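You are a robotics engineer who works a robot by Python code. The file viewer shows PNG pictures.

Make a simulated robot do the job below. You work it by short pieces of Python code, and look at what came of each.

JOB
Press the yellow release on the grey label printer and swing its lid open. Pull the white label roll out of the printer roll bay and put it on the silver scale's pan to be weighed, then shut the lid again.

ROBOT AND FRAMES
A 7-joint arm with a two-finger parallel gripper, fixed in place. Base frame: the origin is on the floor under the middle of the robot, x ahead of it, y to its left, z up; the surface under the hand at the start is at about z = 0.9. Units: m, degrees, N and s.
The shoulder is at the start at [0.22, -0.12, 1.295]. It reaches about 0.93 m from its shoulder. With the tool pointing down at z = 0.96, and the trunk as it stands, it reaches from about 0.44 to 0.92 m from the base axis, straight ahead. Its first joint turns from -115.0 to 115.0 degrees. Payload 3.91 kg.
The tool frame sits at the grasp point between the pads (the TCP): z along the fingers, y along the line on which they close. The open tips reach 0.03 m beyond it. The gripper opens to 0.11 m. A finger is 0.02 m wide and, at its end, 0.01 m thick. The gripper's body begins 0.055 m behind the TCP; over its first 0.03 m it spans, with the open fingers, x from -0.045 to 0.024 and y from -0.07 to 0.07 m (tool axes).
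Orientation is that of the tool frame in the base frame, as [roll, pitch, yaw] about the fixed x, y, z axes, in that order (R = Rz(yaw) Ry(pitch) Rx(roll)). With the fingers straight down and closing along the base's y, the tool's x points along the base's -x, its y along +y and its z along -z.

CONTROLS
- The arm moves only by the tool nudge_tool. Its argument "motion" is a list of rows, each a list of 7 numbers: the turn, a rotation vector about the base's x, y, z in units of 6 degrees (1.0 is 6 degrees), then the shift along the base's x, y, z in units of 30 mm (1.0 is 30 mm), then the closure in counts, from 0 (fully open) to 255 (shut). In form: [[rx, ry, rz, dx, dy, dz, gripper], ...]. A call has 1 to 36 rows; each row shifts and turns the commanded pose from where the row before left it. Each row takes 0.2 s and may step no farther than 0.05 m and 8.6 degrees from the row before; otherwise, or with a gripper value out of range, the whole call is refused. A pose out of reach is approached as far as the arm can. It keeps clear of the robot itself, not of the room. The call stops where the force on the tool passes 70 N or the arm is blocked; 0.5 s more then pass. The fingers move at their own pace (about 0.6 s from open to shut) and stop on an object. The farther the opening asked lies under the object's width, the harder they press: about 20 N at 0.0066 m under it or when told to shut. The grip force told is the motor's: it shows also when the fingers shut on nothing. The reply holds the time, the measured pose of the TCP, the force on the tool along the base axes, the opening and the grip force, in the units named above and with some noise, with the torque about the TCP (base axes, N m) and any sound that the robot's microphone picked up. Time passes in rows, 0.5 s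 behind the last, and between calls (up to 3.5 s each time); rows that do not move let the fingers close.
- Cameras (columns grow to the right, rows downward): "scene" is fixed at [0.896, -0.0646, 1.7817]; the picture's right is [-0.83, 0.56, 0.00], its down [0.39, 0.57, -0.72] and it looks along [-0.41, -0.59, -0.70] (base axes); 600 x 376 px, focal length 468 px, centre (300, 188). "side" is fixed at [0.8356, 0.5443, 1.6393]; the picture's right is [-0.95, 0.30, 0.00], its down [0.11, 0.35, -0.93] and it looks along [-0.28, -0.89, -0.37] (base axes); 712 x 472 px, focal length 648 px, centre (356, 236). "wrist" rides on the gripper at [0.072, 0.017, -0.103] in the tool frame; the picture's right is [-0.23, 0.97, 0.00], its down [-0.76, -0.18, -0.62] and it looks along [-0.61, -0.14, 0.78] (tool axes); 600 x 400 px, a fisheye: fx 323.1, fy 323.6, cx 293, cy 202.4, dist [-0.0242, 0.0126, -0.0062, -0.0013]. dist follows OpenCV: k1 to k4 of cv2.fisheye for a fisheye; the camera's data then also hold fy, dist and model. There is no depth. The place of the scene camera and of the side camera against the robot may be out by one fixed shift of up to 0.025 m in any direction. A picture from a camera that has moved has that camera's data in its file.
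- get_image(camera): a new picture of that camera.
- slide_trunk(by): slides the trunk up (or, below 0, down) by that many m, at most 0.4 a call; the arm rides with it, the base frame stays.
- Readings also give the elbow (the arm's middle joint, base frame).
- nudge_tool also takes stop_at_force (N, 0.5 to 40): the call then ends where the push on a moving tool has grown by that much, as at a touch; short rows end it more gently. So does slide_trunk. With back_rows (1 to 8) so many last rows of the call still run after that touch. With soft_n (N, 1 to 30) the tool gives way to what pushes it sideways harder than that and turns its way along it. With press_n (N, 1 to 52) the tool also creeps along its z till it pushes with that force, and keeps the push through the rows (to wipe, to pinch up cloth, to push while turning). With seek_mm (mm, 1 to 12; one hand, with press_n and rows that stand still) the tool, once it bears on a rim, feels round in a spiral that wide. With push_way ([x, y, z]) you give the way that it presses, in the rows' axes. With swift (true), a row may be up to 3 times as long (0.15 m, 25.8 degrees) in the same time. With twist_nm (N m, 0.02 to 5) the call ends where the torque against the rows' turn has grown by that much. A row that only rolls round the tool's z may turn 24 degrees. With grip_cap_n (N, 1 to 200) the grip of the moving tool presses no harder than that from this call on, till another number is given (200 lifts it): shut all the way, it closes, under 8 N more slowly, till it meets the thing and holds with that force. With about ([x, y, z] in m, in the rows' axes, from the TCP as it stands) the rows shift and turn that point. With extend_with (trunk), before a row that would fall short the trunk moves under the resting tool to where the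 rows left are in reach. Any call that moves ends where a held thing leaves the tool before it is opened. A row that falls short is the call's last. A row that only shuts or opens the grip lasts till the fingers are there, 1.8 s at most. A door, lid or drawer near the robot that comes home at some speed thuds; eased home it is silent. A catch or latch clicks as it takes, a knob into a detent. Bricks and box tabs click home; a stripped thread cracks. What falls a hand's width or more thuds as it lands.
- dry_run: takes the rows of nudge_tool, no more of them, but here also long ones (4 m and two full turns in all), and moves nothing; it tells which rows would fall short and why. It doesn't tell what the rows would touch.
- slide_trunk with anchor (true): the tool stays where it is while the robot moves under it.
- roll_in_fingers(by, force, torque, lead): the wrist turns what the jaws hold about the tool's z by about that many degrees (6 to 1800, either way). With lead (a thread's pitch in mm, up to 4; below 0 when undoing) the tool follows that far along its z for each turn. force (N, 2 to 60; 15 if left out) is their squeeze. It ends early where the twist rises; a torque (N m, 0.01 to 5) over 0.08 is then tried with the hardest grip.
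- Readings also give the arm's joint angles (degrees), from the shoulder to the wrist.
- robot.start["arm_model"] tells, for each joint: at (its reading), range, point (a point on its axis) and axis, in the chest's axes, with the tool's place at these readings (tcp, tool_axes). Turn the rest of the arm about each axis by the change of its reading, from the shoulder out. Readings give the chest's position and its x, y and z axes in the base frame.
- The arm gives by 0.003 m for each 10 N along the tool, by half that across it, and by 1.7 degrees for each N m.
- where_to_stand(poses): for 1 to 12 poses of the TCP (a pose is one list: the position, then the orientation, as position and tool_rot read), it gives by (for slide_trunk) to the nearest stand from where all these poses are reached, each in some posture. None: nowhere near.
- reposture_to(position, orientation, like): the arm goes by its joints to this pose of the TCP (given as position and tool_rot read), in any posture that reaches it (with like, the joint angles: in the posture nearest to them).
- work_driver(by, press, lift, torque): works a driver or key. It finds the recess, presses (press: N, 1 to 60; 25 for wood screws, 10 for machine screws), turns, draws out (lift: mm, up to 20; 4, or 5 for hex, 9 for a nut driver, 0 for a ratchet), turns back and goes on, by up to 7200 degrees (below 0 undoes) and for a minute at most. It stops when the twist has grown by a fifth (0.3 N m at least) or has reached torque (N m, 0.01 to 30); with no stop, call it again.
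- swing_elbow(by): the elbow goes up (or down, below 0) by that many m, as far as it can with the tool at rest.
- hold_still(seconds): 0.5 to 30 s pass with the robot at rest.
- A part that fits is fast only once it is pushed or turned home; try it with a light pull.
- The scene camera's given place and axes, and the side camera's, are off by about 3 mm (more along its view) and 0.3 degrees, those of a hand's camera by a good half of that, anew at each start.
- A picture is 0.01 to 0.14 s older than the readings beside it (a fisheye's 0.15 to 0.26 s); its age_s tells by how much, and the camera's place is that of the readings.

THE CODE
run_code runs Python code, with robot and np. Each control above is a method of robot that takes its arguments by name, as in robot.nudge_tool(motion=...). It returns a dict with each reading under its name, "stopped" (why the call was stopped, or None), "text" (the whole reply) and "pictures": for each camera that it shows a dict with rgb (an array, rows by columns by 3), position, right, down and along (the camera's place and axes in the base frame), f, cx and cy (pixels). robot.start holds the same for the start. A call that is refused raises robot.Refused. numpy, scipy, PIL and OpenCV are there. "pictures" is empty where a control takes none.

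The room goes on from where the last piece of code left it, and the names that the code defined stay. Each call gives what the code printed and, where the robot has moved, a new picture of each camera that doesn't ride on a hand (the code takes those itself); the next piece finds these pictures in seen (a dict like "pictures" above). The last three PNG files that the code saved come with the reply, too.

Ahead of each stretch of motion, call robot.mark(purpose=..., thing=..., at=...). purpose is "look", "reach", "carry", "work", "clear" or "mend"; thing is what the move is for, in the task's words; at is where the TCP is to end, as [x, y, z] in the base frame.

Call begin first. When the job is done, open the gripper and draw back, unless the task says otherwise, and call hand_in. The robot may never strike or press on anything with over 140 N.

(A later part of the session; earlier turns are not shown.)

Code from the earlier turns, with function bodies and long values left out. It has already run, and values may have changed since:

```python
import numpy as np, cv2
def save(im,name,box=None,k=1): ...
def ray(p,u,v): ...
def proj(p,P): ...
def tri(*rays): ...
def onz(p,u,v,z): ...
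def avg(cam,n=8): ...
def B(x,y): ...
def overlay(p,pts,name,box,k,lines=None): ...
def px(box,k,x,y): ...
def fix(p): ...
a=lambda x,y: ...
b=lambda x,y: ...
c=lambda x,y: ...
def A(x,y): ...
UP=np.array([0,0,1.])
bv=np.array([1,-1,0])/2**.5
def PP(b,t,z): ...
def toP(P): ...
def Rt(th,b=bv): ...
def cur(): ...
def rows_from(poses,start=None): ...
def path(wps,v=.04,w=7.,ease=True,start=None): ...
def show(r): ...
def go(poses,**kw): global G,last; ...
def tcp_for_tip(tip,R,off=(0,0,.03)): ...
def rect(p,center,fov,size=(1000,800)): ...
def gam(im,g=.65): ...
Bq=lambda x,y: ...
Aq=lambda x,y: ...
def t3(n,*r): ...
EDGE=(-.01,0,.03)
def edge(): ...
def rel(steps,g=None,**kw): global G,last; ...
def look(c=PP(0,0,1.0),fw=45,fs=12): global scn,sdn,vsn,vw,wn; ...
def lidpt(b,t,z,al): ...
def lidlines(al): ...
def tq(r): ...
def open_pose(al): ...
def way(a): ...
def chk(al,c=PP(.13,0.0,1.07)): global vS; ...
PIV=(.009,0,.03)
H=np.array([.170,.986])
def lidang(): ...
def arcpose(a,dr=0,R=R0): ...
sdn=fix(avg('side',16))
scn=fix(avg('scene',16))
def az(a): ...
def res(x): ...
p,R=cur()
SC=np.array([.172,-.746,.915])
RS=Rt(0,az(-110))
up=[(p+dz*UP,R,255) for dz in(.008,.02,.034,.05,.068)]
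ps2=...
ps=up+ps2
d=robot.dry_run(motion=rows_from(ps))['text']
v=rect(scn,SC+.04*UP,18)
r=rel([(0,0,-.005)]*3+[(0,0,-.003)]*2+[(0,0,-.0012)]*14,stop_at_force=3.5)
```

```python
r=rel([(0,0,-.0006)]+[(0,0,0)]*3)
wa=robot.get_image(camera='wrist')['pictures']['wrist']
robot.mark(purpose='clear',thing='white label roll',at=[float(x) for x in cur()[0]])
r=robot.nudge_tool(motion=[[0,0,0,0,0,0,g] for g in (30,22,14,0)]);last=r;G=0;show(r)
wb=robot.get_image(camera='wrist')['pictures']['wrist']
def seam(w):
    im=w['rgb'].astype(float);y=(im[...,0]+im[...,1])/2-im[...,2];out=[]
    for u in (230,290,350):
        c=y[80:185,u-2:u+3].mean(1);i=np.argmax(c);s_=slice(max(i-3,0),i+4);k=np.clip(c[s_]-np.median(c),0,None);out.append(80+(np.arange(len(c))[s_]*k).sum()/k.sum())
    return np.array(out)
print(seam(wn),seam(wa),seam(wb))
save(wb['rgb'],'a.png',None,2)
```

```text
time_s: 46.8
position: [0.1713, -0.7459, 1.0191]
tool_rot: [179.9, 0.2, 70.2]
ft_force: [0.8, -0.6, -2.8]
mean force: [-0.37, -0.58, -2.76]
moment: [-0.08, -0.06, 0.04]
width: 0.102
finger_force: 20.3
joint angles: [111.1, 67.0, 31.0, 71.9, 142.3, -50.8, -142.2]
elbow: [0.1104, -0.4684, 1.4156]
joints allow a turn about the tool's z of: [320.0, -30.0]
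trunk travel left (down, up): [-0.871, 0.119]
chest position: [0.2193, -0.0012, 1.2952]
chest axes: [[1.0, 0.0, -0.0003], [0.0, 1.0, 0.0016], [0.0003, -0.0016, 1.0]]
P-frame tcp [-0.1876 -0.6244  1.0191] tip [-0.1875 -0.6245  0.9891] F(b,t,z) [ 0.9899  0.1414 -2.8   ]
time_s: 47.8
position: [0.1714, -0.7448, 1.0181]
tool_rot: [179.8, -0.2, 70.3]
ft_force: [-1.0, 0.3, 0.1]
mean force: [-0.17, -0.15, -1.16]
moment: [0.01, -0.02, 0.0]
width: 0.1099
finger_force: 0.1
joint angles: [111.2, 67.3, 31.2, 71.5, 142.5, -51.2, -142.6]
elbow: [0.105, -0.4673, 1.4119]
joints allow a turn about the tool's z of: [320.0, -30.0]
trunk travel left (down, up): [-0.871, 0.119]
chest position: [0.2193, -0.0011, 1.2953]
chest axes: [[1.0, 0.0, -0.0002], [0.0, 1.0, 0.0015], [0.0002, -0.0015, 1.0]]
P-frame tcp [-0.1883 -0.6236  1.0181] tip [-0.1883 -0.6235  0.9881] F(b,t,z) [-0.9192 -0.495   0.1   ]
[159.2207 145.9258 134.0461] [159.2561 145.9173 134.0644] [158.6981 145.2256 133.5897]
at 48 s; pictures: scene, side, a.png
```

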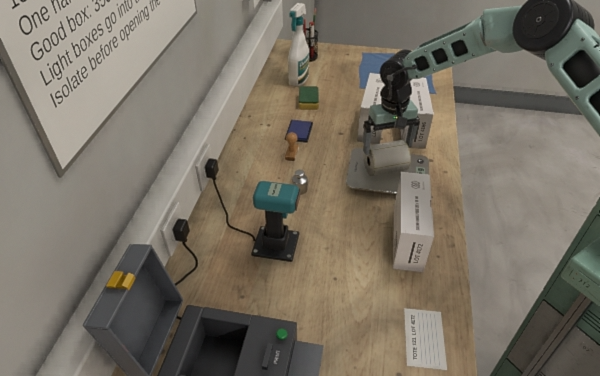

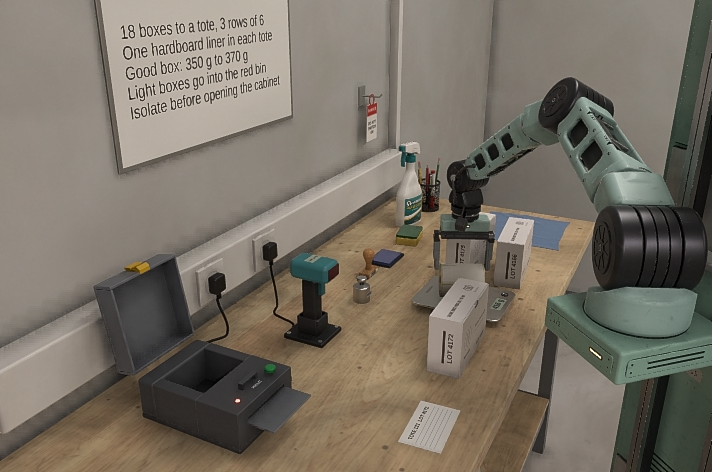

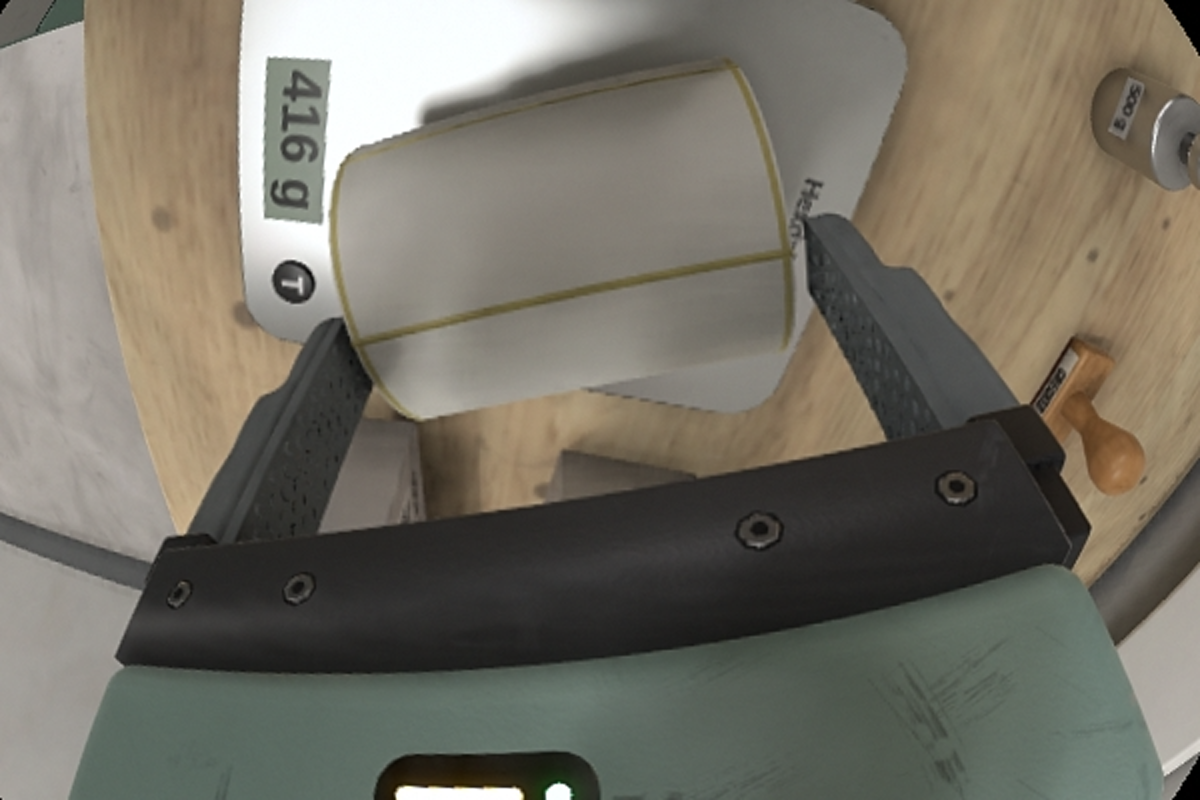

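```python
print(seam(avg('wrist',4)))
r=robot.hold_still(seconds=1.5);last=r
wc=avg('wrist',4);print(r['time_s'],r['position'],r['mean force'],seam(wc));save(wc['rgb'],'a.png',None,2)
sc_roll=avg('scene',8);sd_roll=avg('side',8)
```

```text
[158.6695 145.2047 133.3671]
49.3 [0.1712, -0.7447, 1.018] [-0.15, 0.01, 0.06] [158.8949 145.6793 133.9017]
at 49 s; pictures: scene, side, a.png
```

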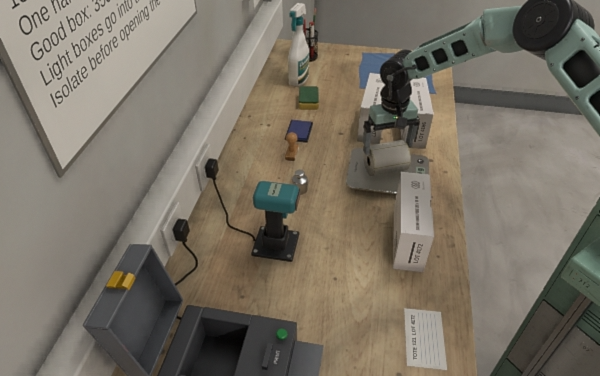

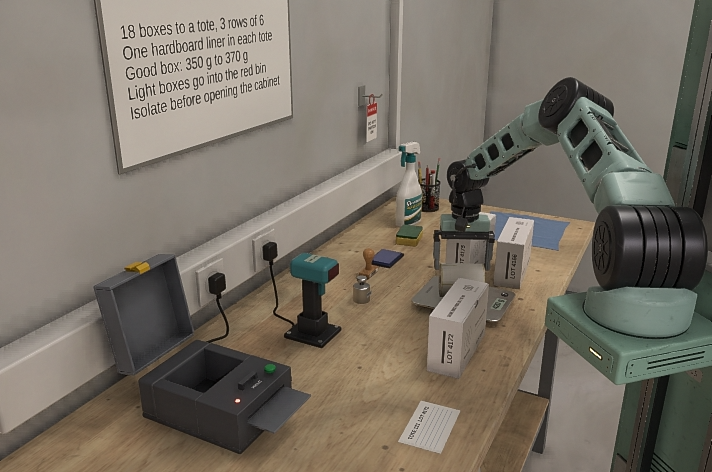

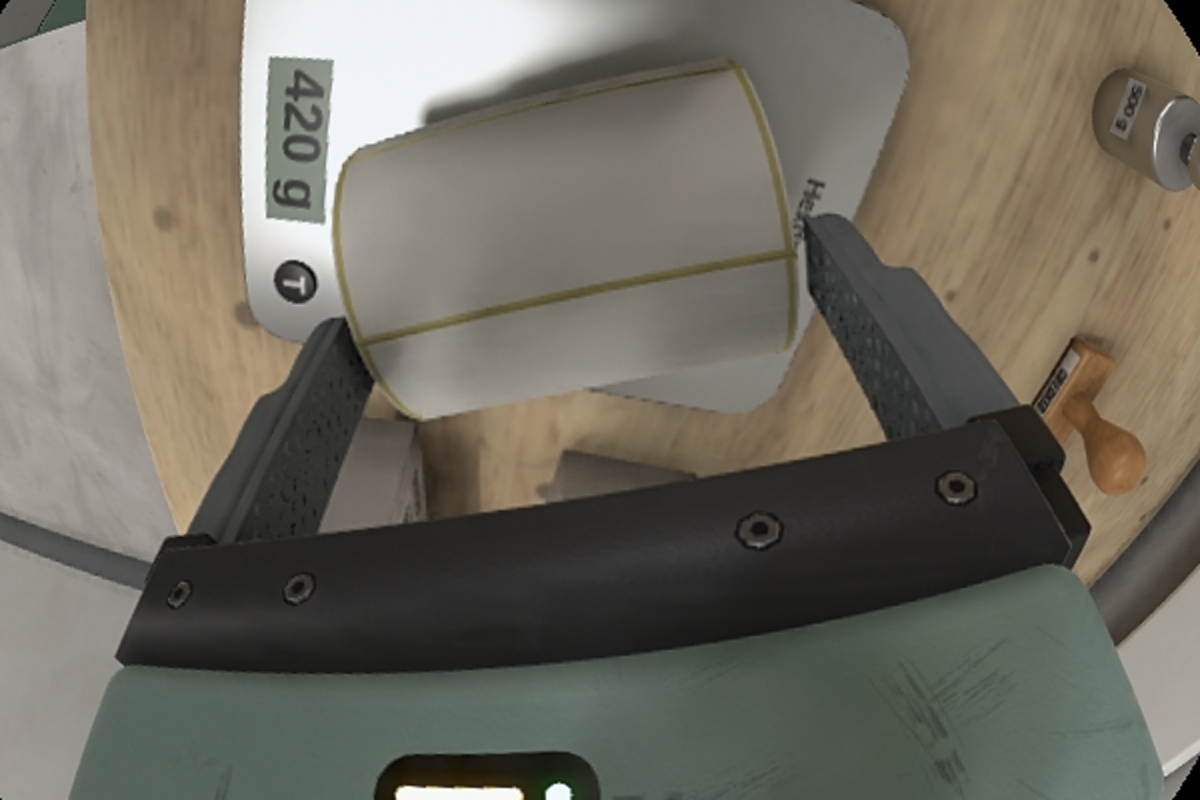

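```python
p,R=cur()
up=[(p+dz*UP,R,0) for dz in(.006,.018,.038)]
cp=arcpose(99.8,0,Rt(42))
pre=(cp[0]+.016*UP+.000*bv,Rt(42),255)
ps2=path([(p+.10*UP+[.012,.008,0],Rt(0,az(-108)),0),([.33,-.66,1.22],Rt(10,az(-92)),100),([.62,-.55,1.26],Rt(30,az(-62)),255),(pre[0]+.035*UP-.045*bv,Rt(41,az(-46)),255),pre],v=.04,w=7,start=(up[-1][0],R))
ps=up+ps2
d=robot.dry_run(motion=rows_from(ps))['text'];print(len(ps),d);assert d.startswith('every')
for q,S,g in ps[-5:]: print(toP(q+S.apply(PIV)))
robot.mark(purpose='reach',thing='printer lid',at=[float(x) for x in pre[0]])
r=go(ps);lidang();chk(100)
v=rect(scn,SC+.04*UP,18);save(gam(v['rgb']),'b.png')
```

```text
26 every row is in reach
[ 0.1193 -0.0466  1.219 ]
[ 0.1462 -0.0196  1.2128]
[0.1686 0.0019 1.2049]
[0.1956 0.003  1.1848]
[0.2114 0.     1.1715]
time_s: 55.8
position: [0.8871, -0.5763, 1.1995]
tool_rot: [179.7, 42.1, 134.5]
ft_force: [-0.5, -0.7, 0.1]
moment: [0.03, 0.01, 0.03]
width: 0.0002
finger_force: 15.7
joint angles: [48.5, 64.4, 39.8, 55.1, 109.1, -38.0, -128.9]
elbow: [0.4748, -0.3719, 1.436]
joints allow a turn about the tool's z of: [320.0, -40.0]
trunk travel left (down, up): [-0.871, 0.119]
chest position: [0.2211, -0.0012, 1.294]
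chest axes: [[1.0, 0.0, -0.0011], [0.0, 1.0, 0.0011], [0.0011, -0.0011, 1.0]]
P-frame tcp [0.1986 0.0016 1.1995] tip [0.2187 0.0016 1.1772] F(b,t,z) [ 0.1414 -0.8485  0.1   ]
piv [0.2121 0.0017 1.1712] radius 0.18992342220756542 lid angle 98.88011762557942
at 56 s; pictures: scene, side, a.png, c.png, b.png
```

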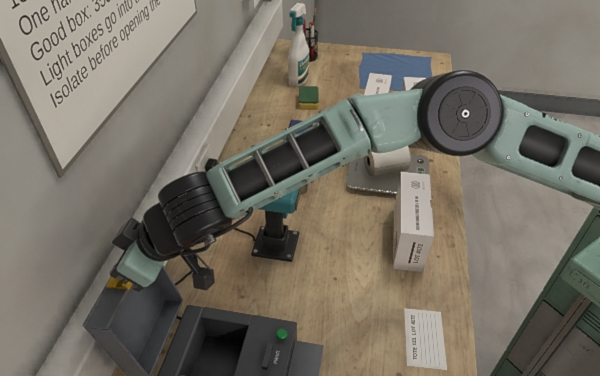

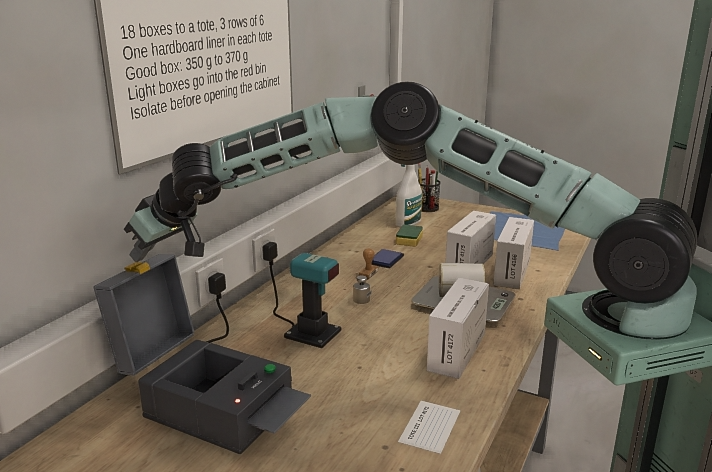

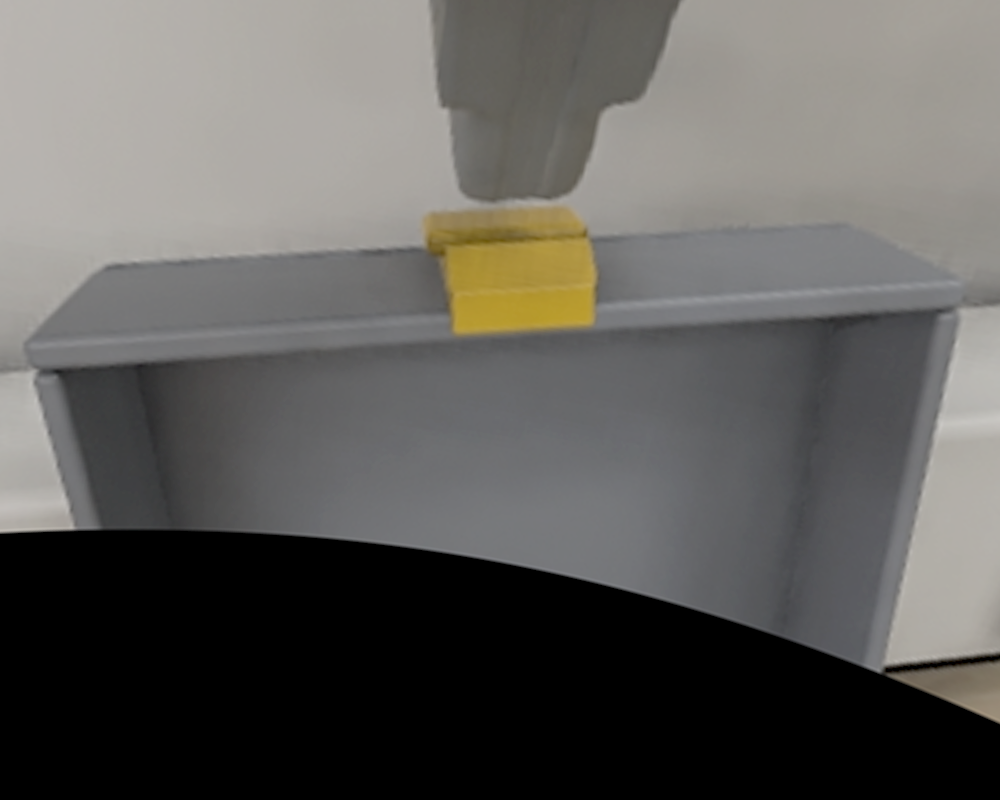

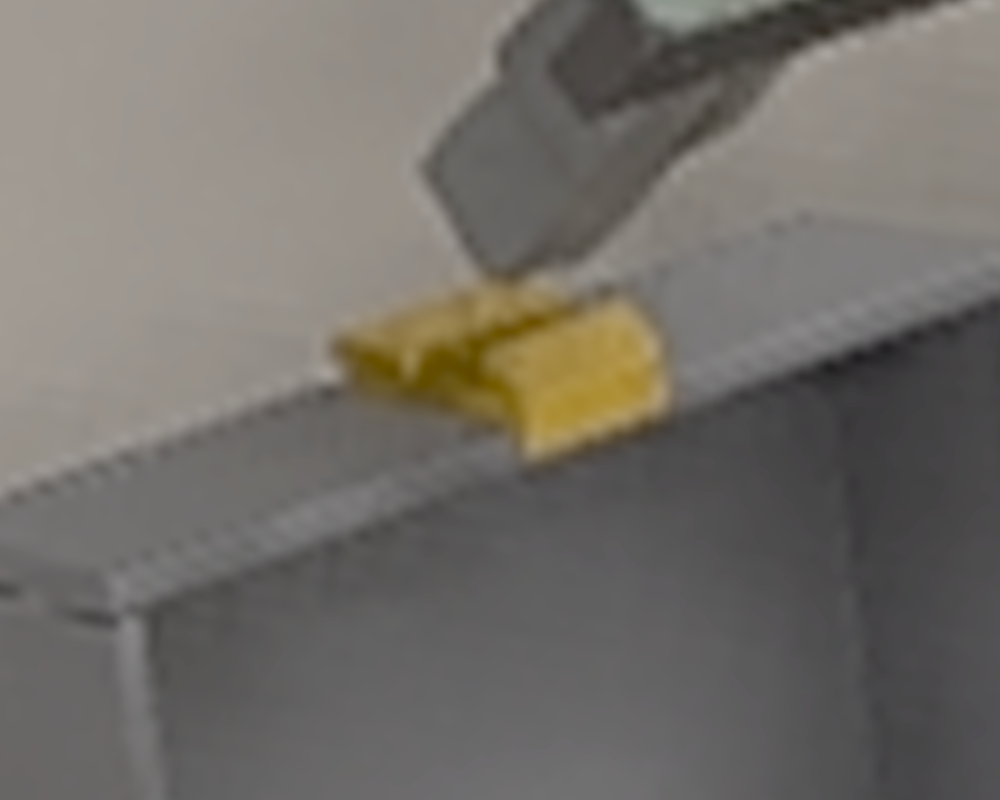

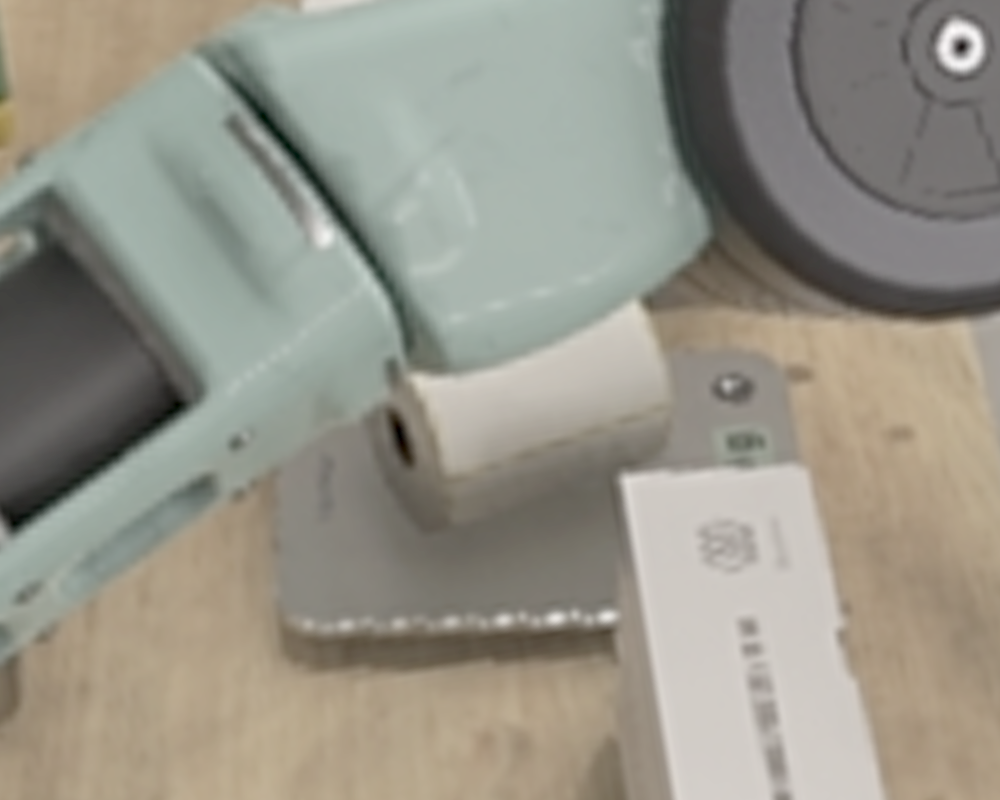

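```python
p,R=cur();cp=arcpose(99.8,-.0008,Rt(42))
robot.mark(purpose='reach',thing='printer lid',at=[float(x) for x in cp[0]])
r=go([(p+(cp[0]-p)*k,Rt(42),255) for k in(.35,.65,.87,1)]);a0=lidang()
assert np.linalg.norm(r['ft_force'])<10
ps=[arcpose(a,-.001,Rt(42)) for a in [a0-1.5]+list(np.linspace(a0-4,64,12))]
robot.mark(purpose='work',thing='shut the printer lid',at=[float(x) for x in ps[-1][0]])
r=go(ps,press_n=6,push_way=way(86))
a0=lidang();chk(a0)
```

```text
time_s: 57.0
position: [0.8853, -0.5777, 1.1843]
tool_rot: [-179.6, 42.2, 135.4]
ft_force: [-0.4, -0.5, 2.9]
moment: [-0.02, -0.04, -0.02]
width: 0.0002
finger_force: 16.2
joint angles: [48.5, 65.2, 38.8, 55.9, 107.7, -36.5, -127.7]
elbow: [0.4752, -0.3739, 1.4286]
joints allow a turn about the tool's z of: [320.0, -40.0]
trunk travel left (down, up): [-0.871, 0.119]
chest position: [0.2211, -0.0012, 1.2941]
chest axes: [[1.0, 0.0, -0.0011], [0.0, 1.0, 0.0012], [0.0011, -0.0012, 1.0]]
P-frame tcp [ 0.1983 -0.0006  1.1843] tip [ 0.2185 -0.0007  1.1621] F(b,t,z) [ 0.0707 -0.6364  2.9   ]
piv [ 0.2118 -0.0008  1.156 ] radius 0.1751003546197191 lid angle 99.90548211898295
time_s: 60.0
position: [0.809, -0.5005, 1.176]
tool_rot: [179.7, 41.7, 134.5]
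ft_force: [0.2, 0.9, 2.6]
moment: [-0.02, 0.0, 0.02]
width: 0.0002
finger_force: 15.3
joint angles: [49.0, 48.9, 29.6, 88.7, 91.3, -27.1, -94.4]
elbow: [0.4364, -0.3428, 1.5224]
joints allow a turn about the tool's z of: [310.0, -70.0]
trunk travel left (down, up): [-0.871, 0.119]
chest position: [0.2209, -0.0009, 1.2941]
chest axes: [[1.0, 0.0, -0.0009], [0.0, 1.0, 0.0009], [0.0009, -0.0009, 1.0]]
P-frame tcp [0.0898 0.     1.176 ] tip [ 0.1098 -0.      1.1536] F(b,t,z) [-0.495   0.7778  2.6   ]
piv [0.103  0.     1.1476] radius 0.174936308764958 lid angle 63.57974445534401
at 60 s; pictures: scene, side, a.png, b.png, c.png
```

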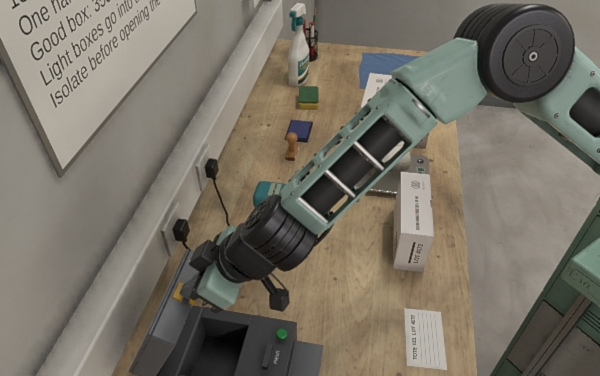

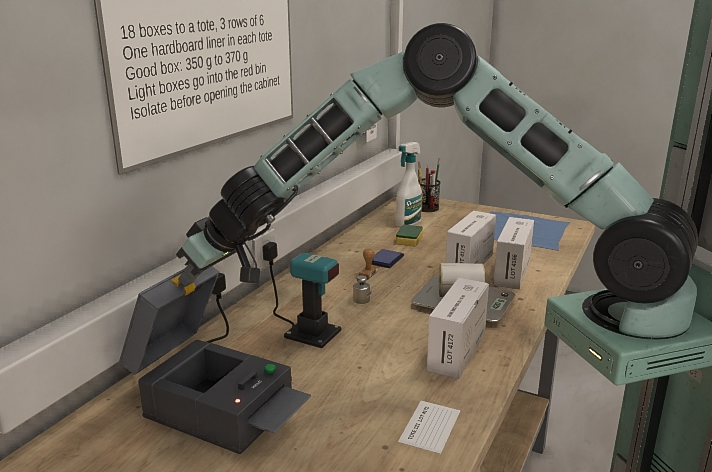

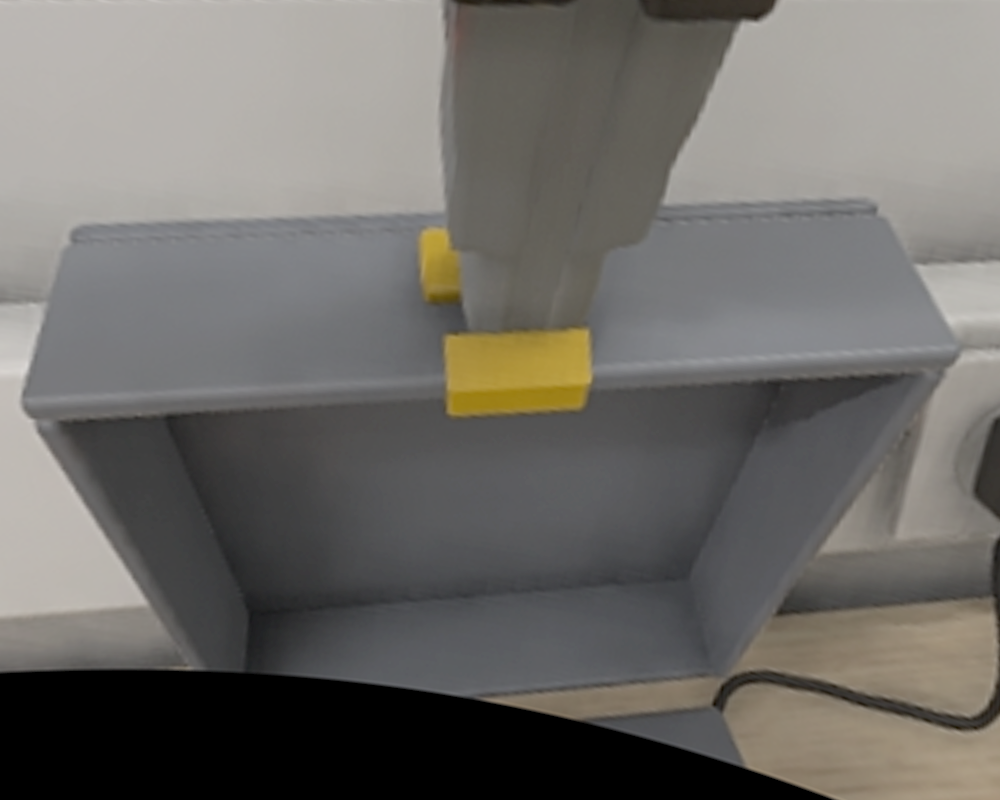

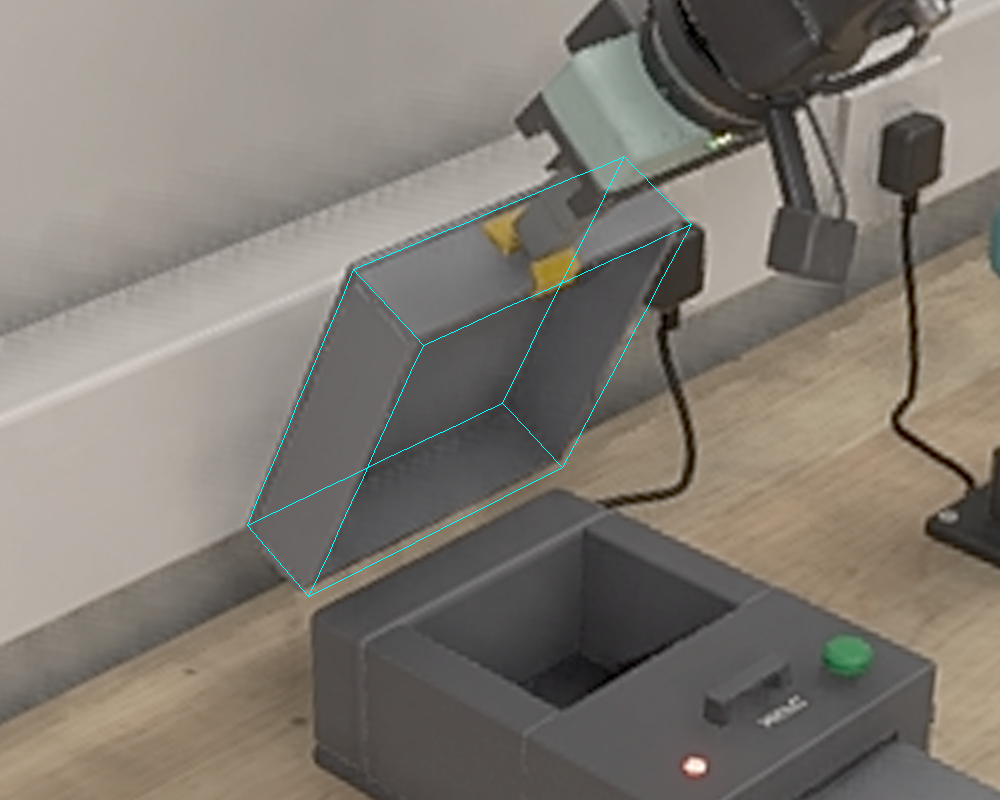

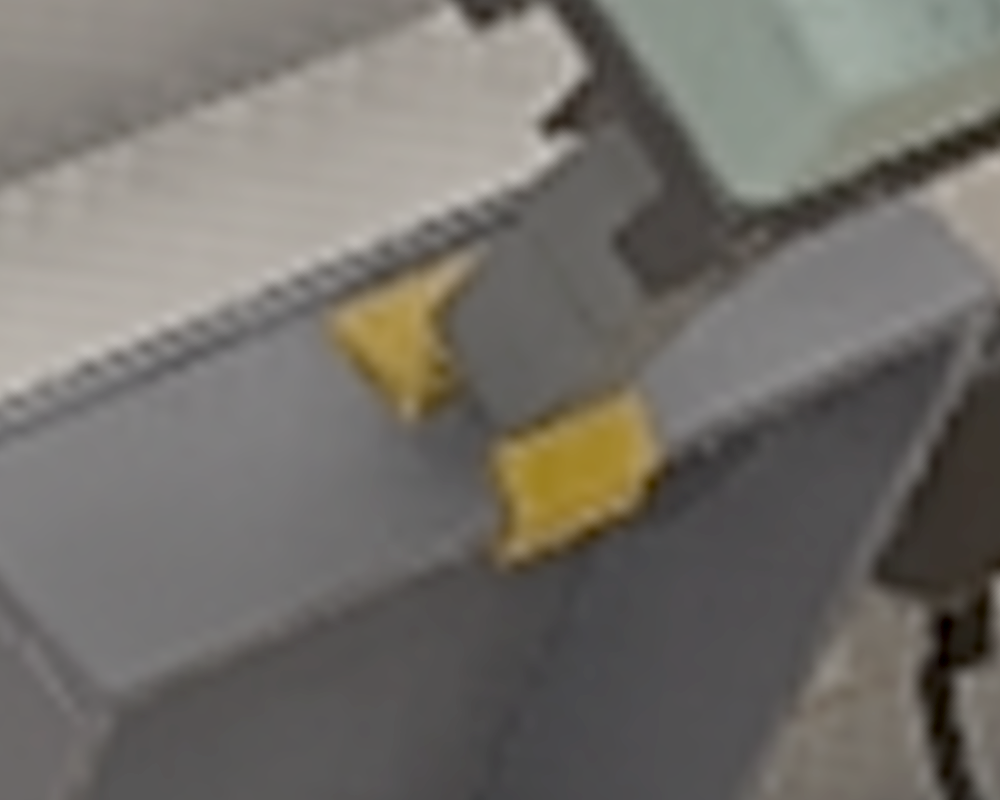

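```python
R0=Rt(42);PV=(.003,0,.03);aN=64.3
p,R=cur();q=toP(p+R.apply(PV));qL=toP(lidpt(*q,-aN));print(qL)
p48=tcp_for_tip(lidpt(-.004,0,qL[2],48),R0,PV);eL=toP(lidpt(*toP(p48+R0.apply(EDGE)),-48));print(eL)
def close_pose(a):
    if a>=48: return tcp_for_tip(lidpt(-.004,0,qL[2],a),R0,PV),R0,255
    return tcp_for_tip(lidpt(np.interp(a,[22,48],[-.0035,-.004]),0,eL[2],a),R0,EDGE),R0,255
ps=[close_pose(a) for a in [63.5]+list(np.linspace(61.5,30,13))]
r=go(ps,press_n=7.5,push_way=way(52))
def ang2():
    e=edge();a=np.degrees(np.arctan2(e[2]-H[1],H[0]-e[0])-np.arctan2(eL[2]-H[1],H[0]-eL[0]));print('lid',a,e);return a
tq(r);a0=ang2();chk(a0)
```

```text
[-0.0063  0.      1.0015]
[-0.004   0.      1.0145]
time_s: 63.3
position: [0.7503, -0.4414, 1.1145]
tool_rot: [-179.7, 42.0, 135.5]
ft_force: [-2.6, 2.1, 1.8]
moment: [0.0, 0.04, 0.01]
width: 0.0002
finger_force: 16.2
joint angles: [49.7, 47.9, 30.0, 107.9, 58.8, -32.0, -58.3]
elbow: [0.4342, -0.3444, 1.5279]
joints allow a turn about the tool's z of: [290.0, -310.0]
trunk travel left (down, up): [-0.871, 0.119]
chest position: [0.2208, -0.0009, 1.2941]
chest axes: [[1.0, 0.0, -0.0008], [0.0, 1.0, 0.0009], [0.0008, -0.0009, 1.0]]
P-frame tcp [0.0065 0.0003 1.1145] tip [0.0266 0.0003 1.0922] F(b,t,z) [-3.3234 -0.3536  1.8   ]
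open torque 0.13 radial push 3.71 radius 0.1767 angle 39.7
lid 30.39170742974527 [0.034  0.0004 1.0989]
at 63 s; pictures: scene, side, a.png, b.png, c.png
```

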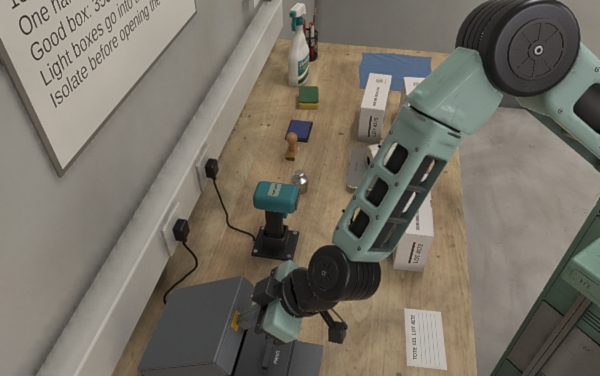

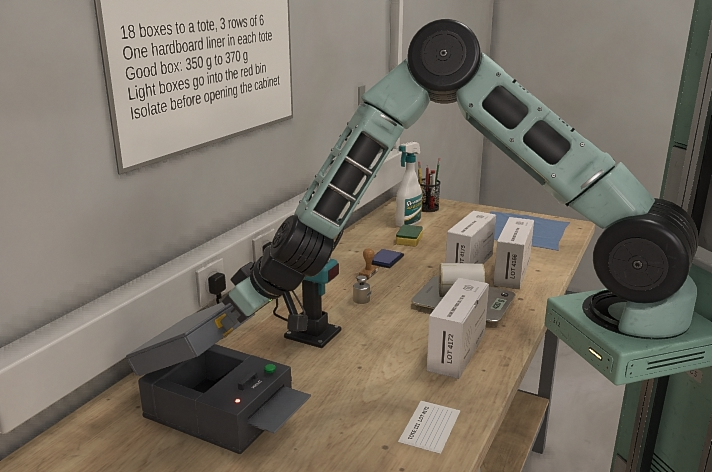

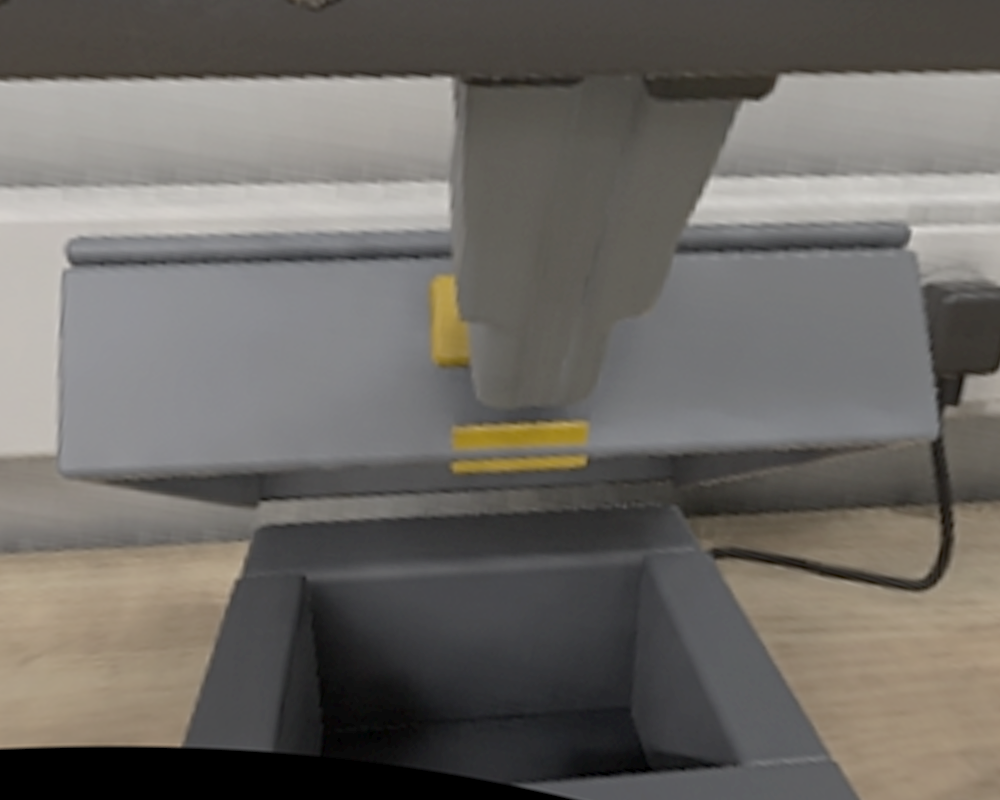

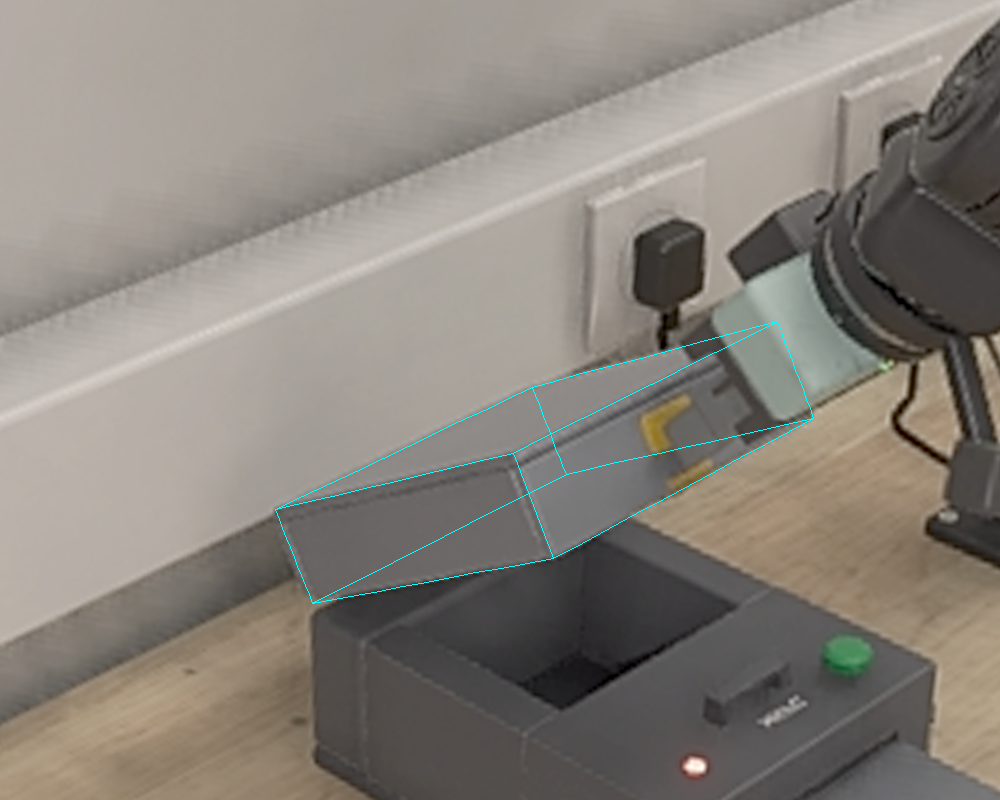

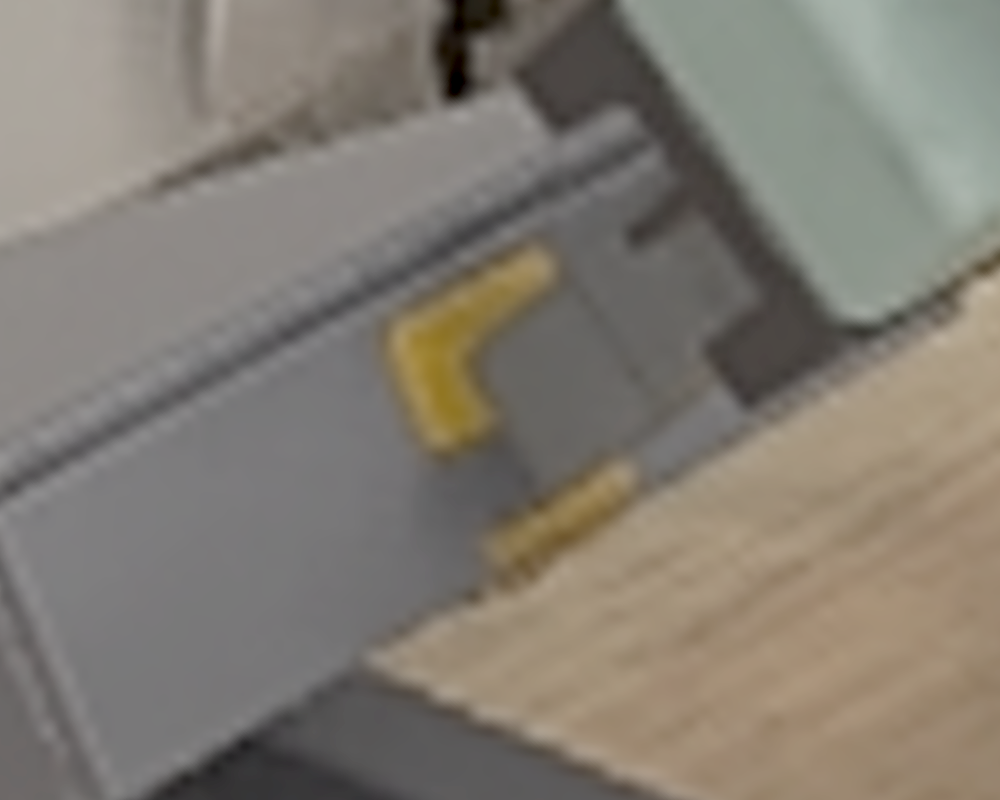

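```python
def cp2(a): return tcp_for_tip(lidpt(-.0032,0,eL[2],a),R0,EDGE),R0,255
ps=[cp2(a) for a in [29.5,27.5,25,22,19,16,13,10.5,8,6,4.5,3.3,2.3,1.4,.6,0,-.6,-.6,-.6]]
robot.mark(purpose='work',thing='shut the printer lid',at=[float(x) for x in ps[-1][0]])
r=go(ps);tq(r);a0=ang2()
look()
v=rect(sdn,PP(.07,0.03,1.0),15);v['rgb']=gam(v['rgb']);overlay(v,[],'c.png',(0,0,1000,800),1,lidlines(0))
```

```text
time_s: 67.2
position: [0.7239, -0.4143, 1.0268]
tool_rot: [179.7, 41.7, 134.4]
ft_force: [-2.2, 2.3, 0.5]
mean force: [-2.26, 2.13, 0.23]
moment: [0.04, 0.0, 0.0]
width: 0.0002
finger_force: 15.7
joint angles: [51.3, 58.6, 32.0, 112.3, 42.9, -42.5, -44.8]
elbow: [0.4468, -0.3741, 1.4674]
joints allow a turn about the tool's z of: [230.0, -310.0]
trunk travel left (down, up): [-0.871, 0.119]
chest position: [0.2209, -0.0009, 1.2936]
chest axes: [[1.0, 0.0, -0.0009], [0.0, 1.0, 0.0009], [0.0009, -0.0009, 1.0]]
heard: click
P-frame tcp [-0.0313  0.0008  1.0268] tip [-0.0114  0.0007  1.0044] F(b,t,z) [-3.182   0.0707  0.5   ]
open torque 0.038 radial push 3.11 radius 0.1757 angle 8.2
lid -1.1094927852810144 [-0.0039  0.0006  1.0111]
at 67 s; pictures: scene, side, a.png, b.png, c.png
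```

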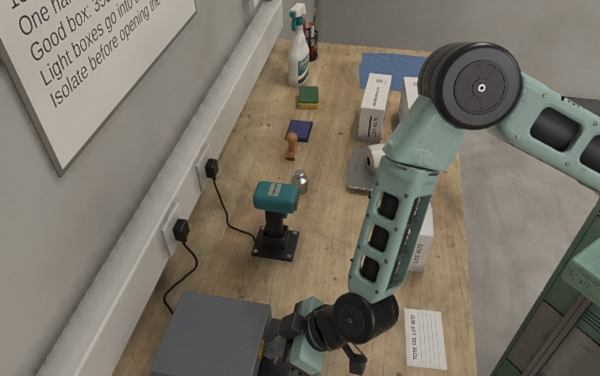

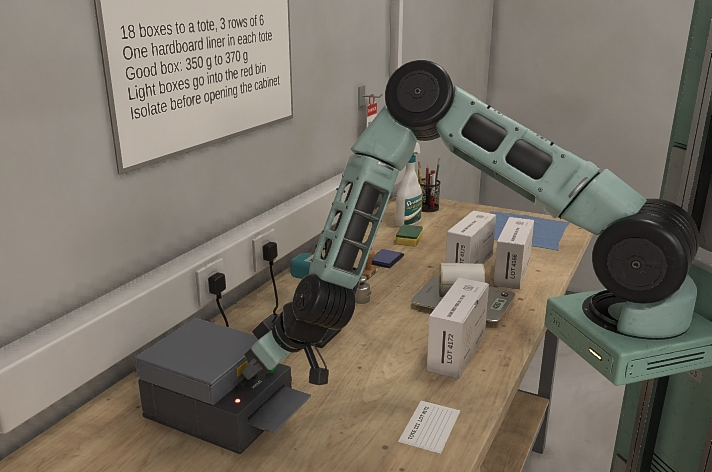

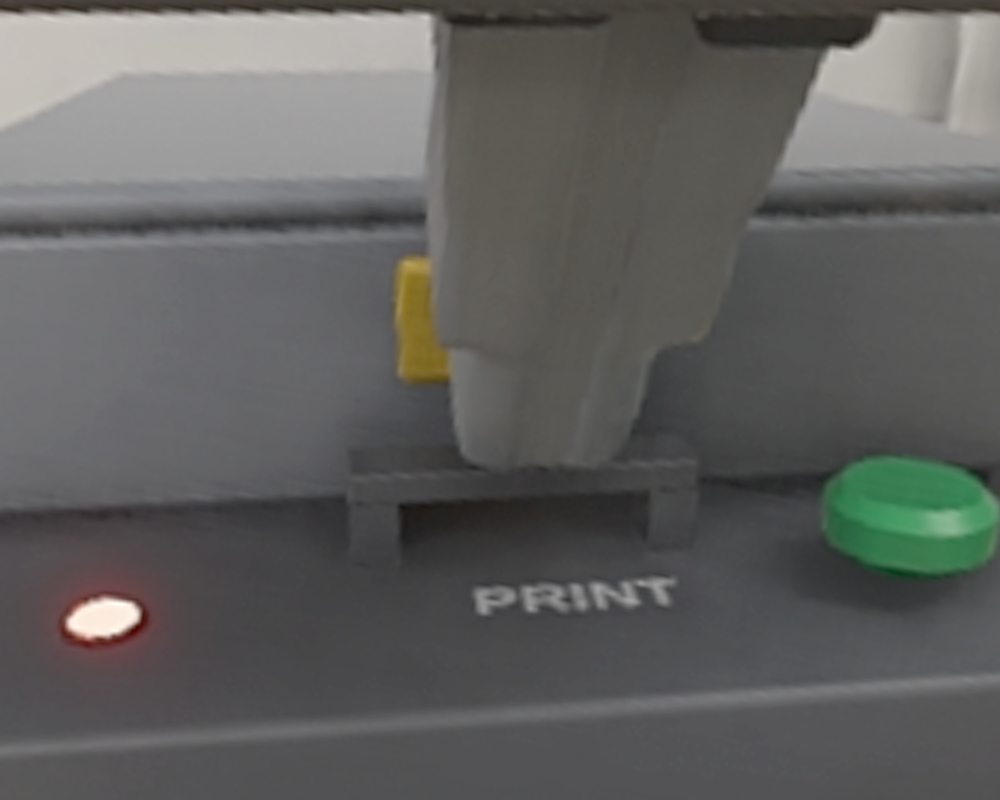

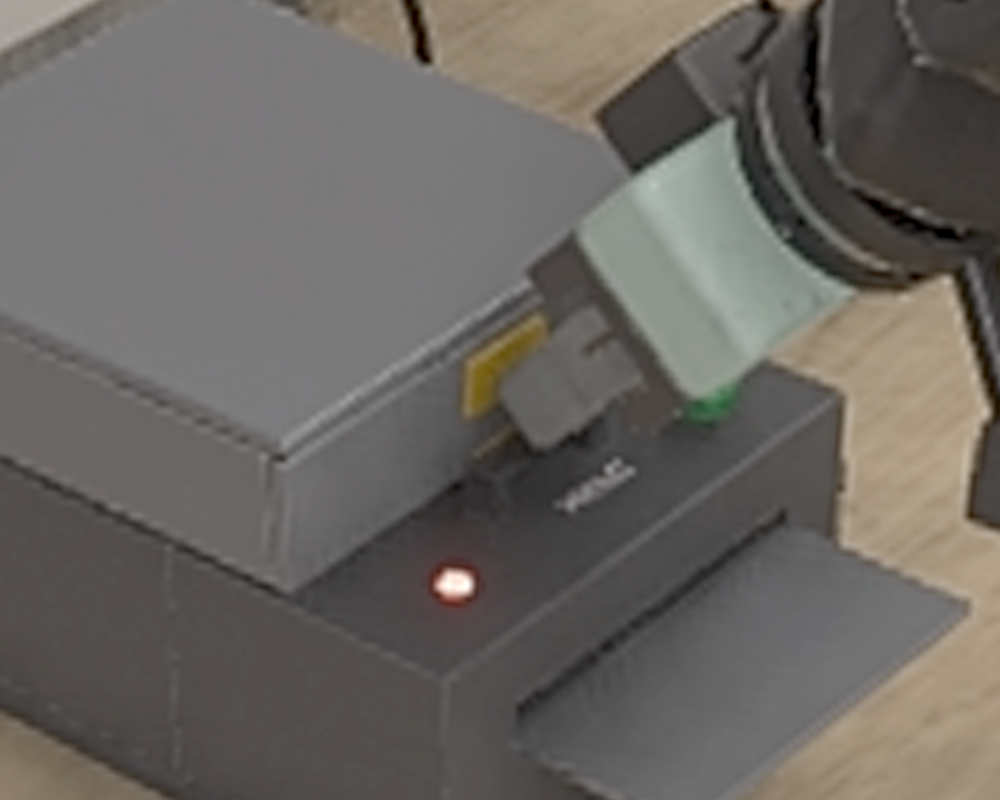

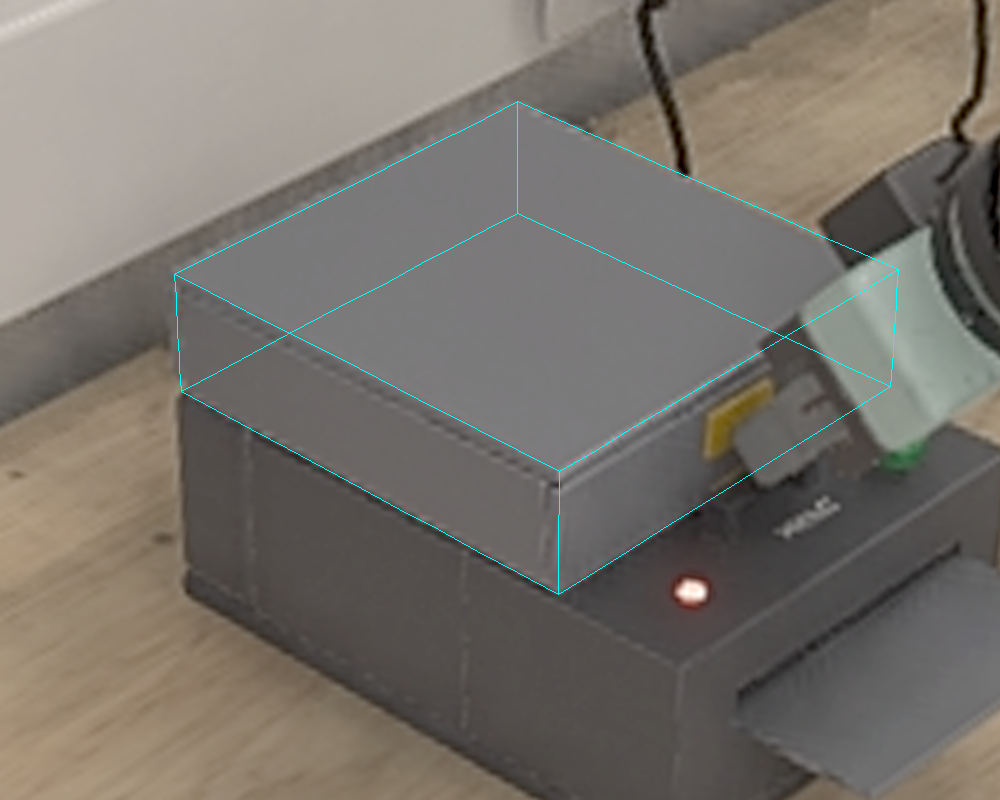

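```python
p,R=cur()
back=[(p-d*bv,R0,255) for d in(.003,.007,.012)]
end=(PP(-.115,0,1.115),R0,0)
ps=back+path([(p-.03*bv+.018*UP,R0,255),(p-.05*bv+.042*UP,R0,255),end],v=.025,start=(back[-1][0],R0))
ps=[(q,S,255 if q[2]<1.07 else 0) for q,S,g in ps]
robot.mark(purpose='clear',thing='printer lid',at=[float(x) for x in end[0]])
r=go(ps)
look(PP(0,0,1.0),30,12)
v=rect(scn,SC+.04*UP,18);v2=rect(sdn,SC+.04*UP,14);save(np.hstack([gam(v['rgb']),gam(v2['rgb'])]),'c.png',None,.7)
```

```text
time_s: 70.1
position: [0.6637, -0.3578, 1.1127]
tool_rot: [-180.0, 42.2, 135.2]
ft_force: [0.1, -0.5, 0.2]
moment: [0.0, 0.01, -0.01]
width: 0.1099
finger_force: 0.0
joint angles: [53.6, 42.2, 37.4, 130.3, 47.7, -44.4, -40.5]
elbow: [0.4033, -0.3301, 1.5586]
joints allow a turn about the tool's z of: [270.0, -300.0]
trunk travel left (down, up): [-0.871, 0.119]
chest position: [0.2209, -0.0009, 1.2935]
chest axes: [[1.0, 0.0, -0.0009], [0.0, 1.0, 0.0009], [0.0009, -0.0009, 1.0]]
P-frame tcp [-0.1138 -0.0018  1.1127] tip [-0.0937 -0.0018  1.0905] F(b,t,z) [ 0.4243 -0.2828  0.2   ]
at 70 s; pictures: scene, side, a.png, b.png, c.png
```

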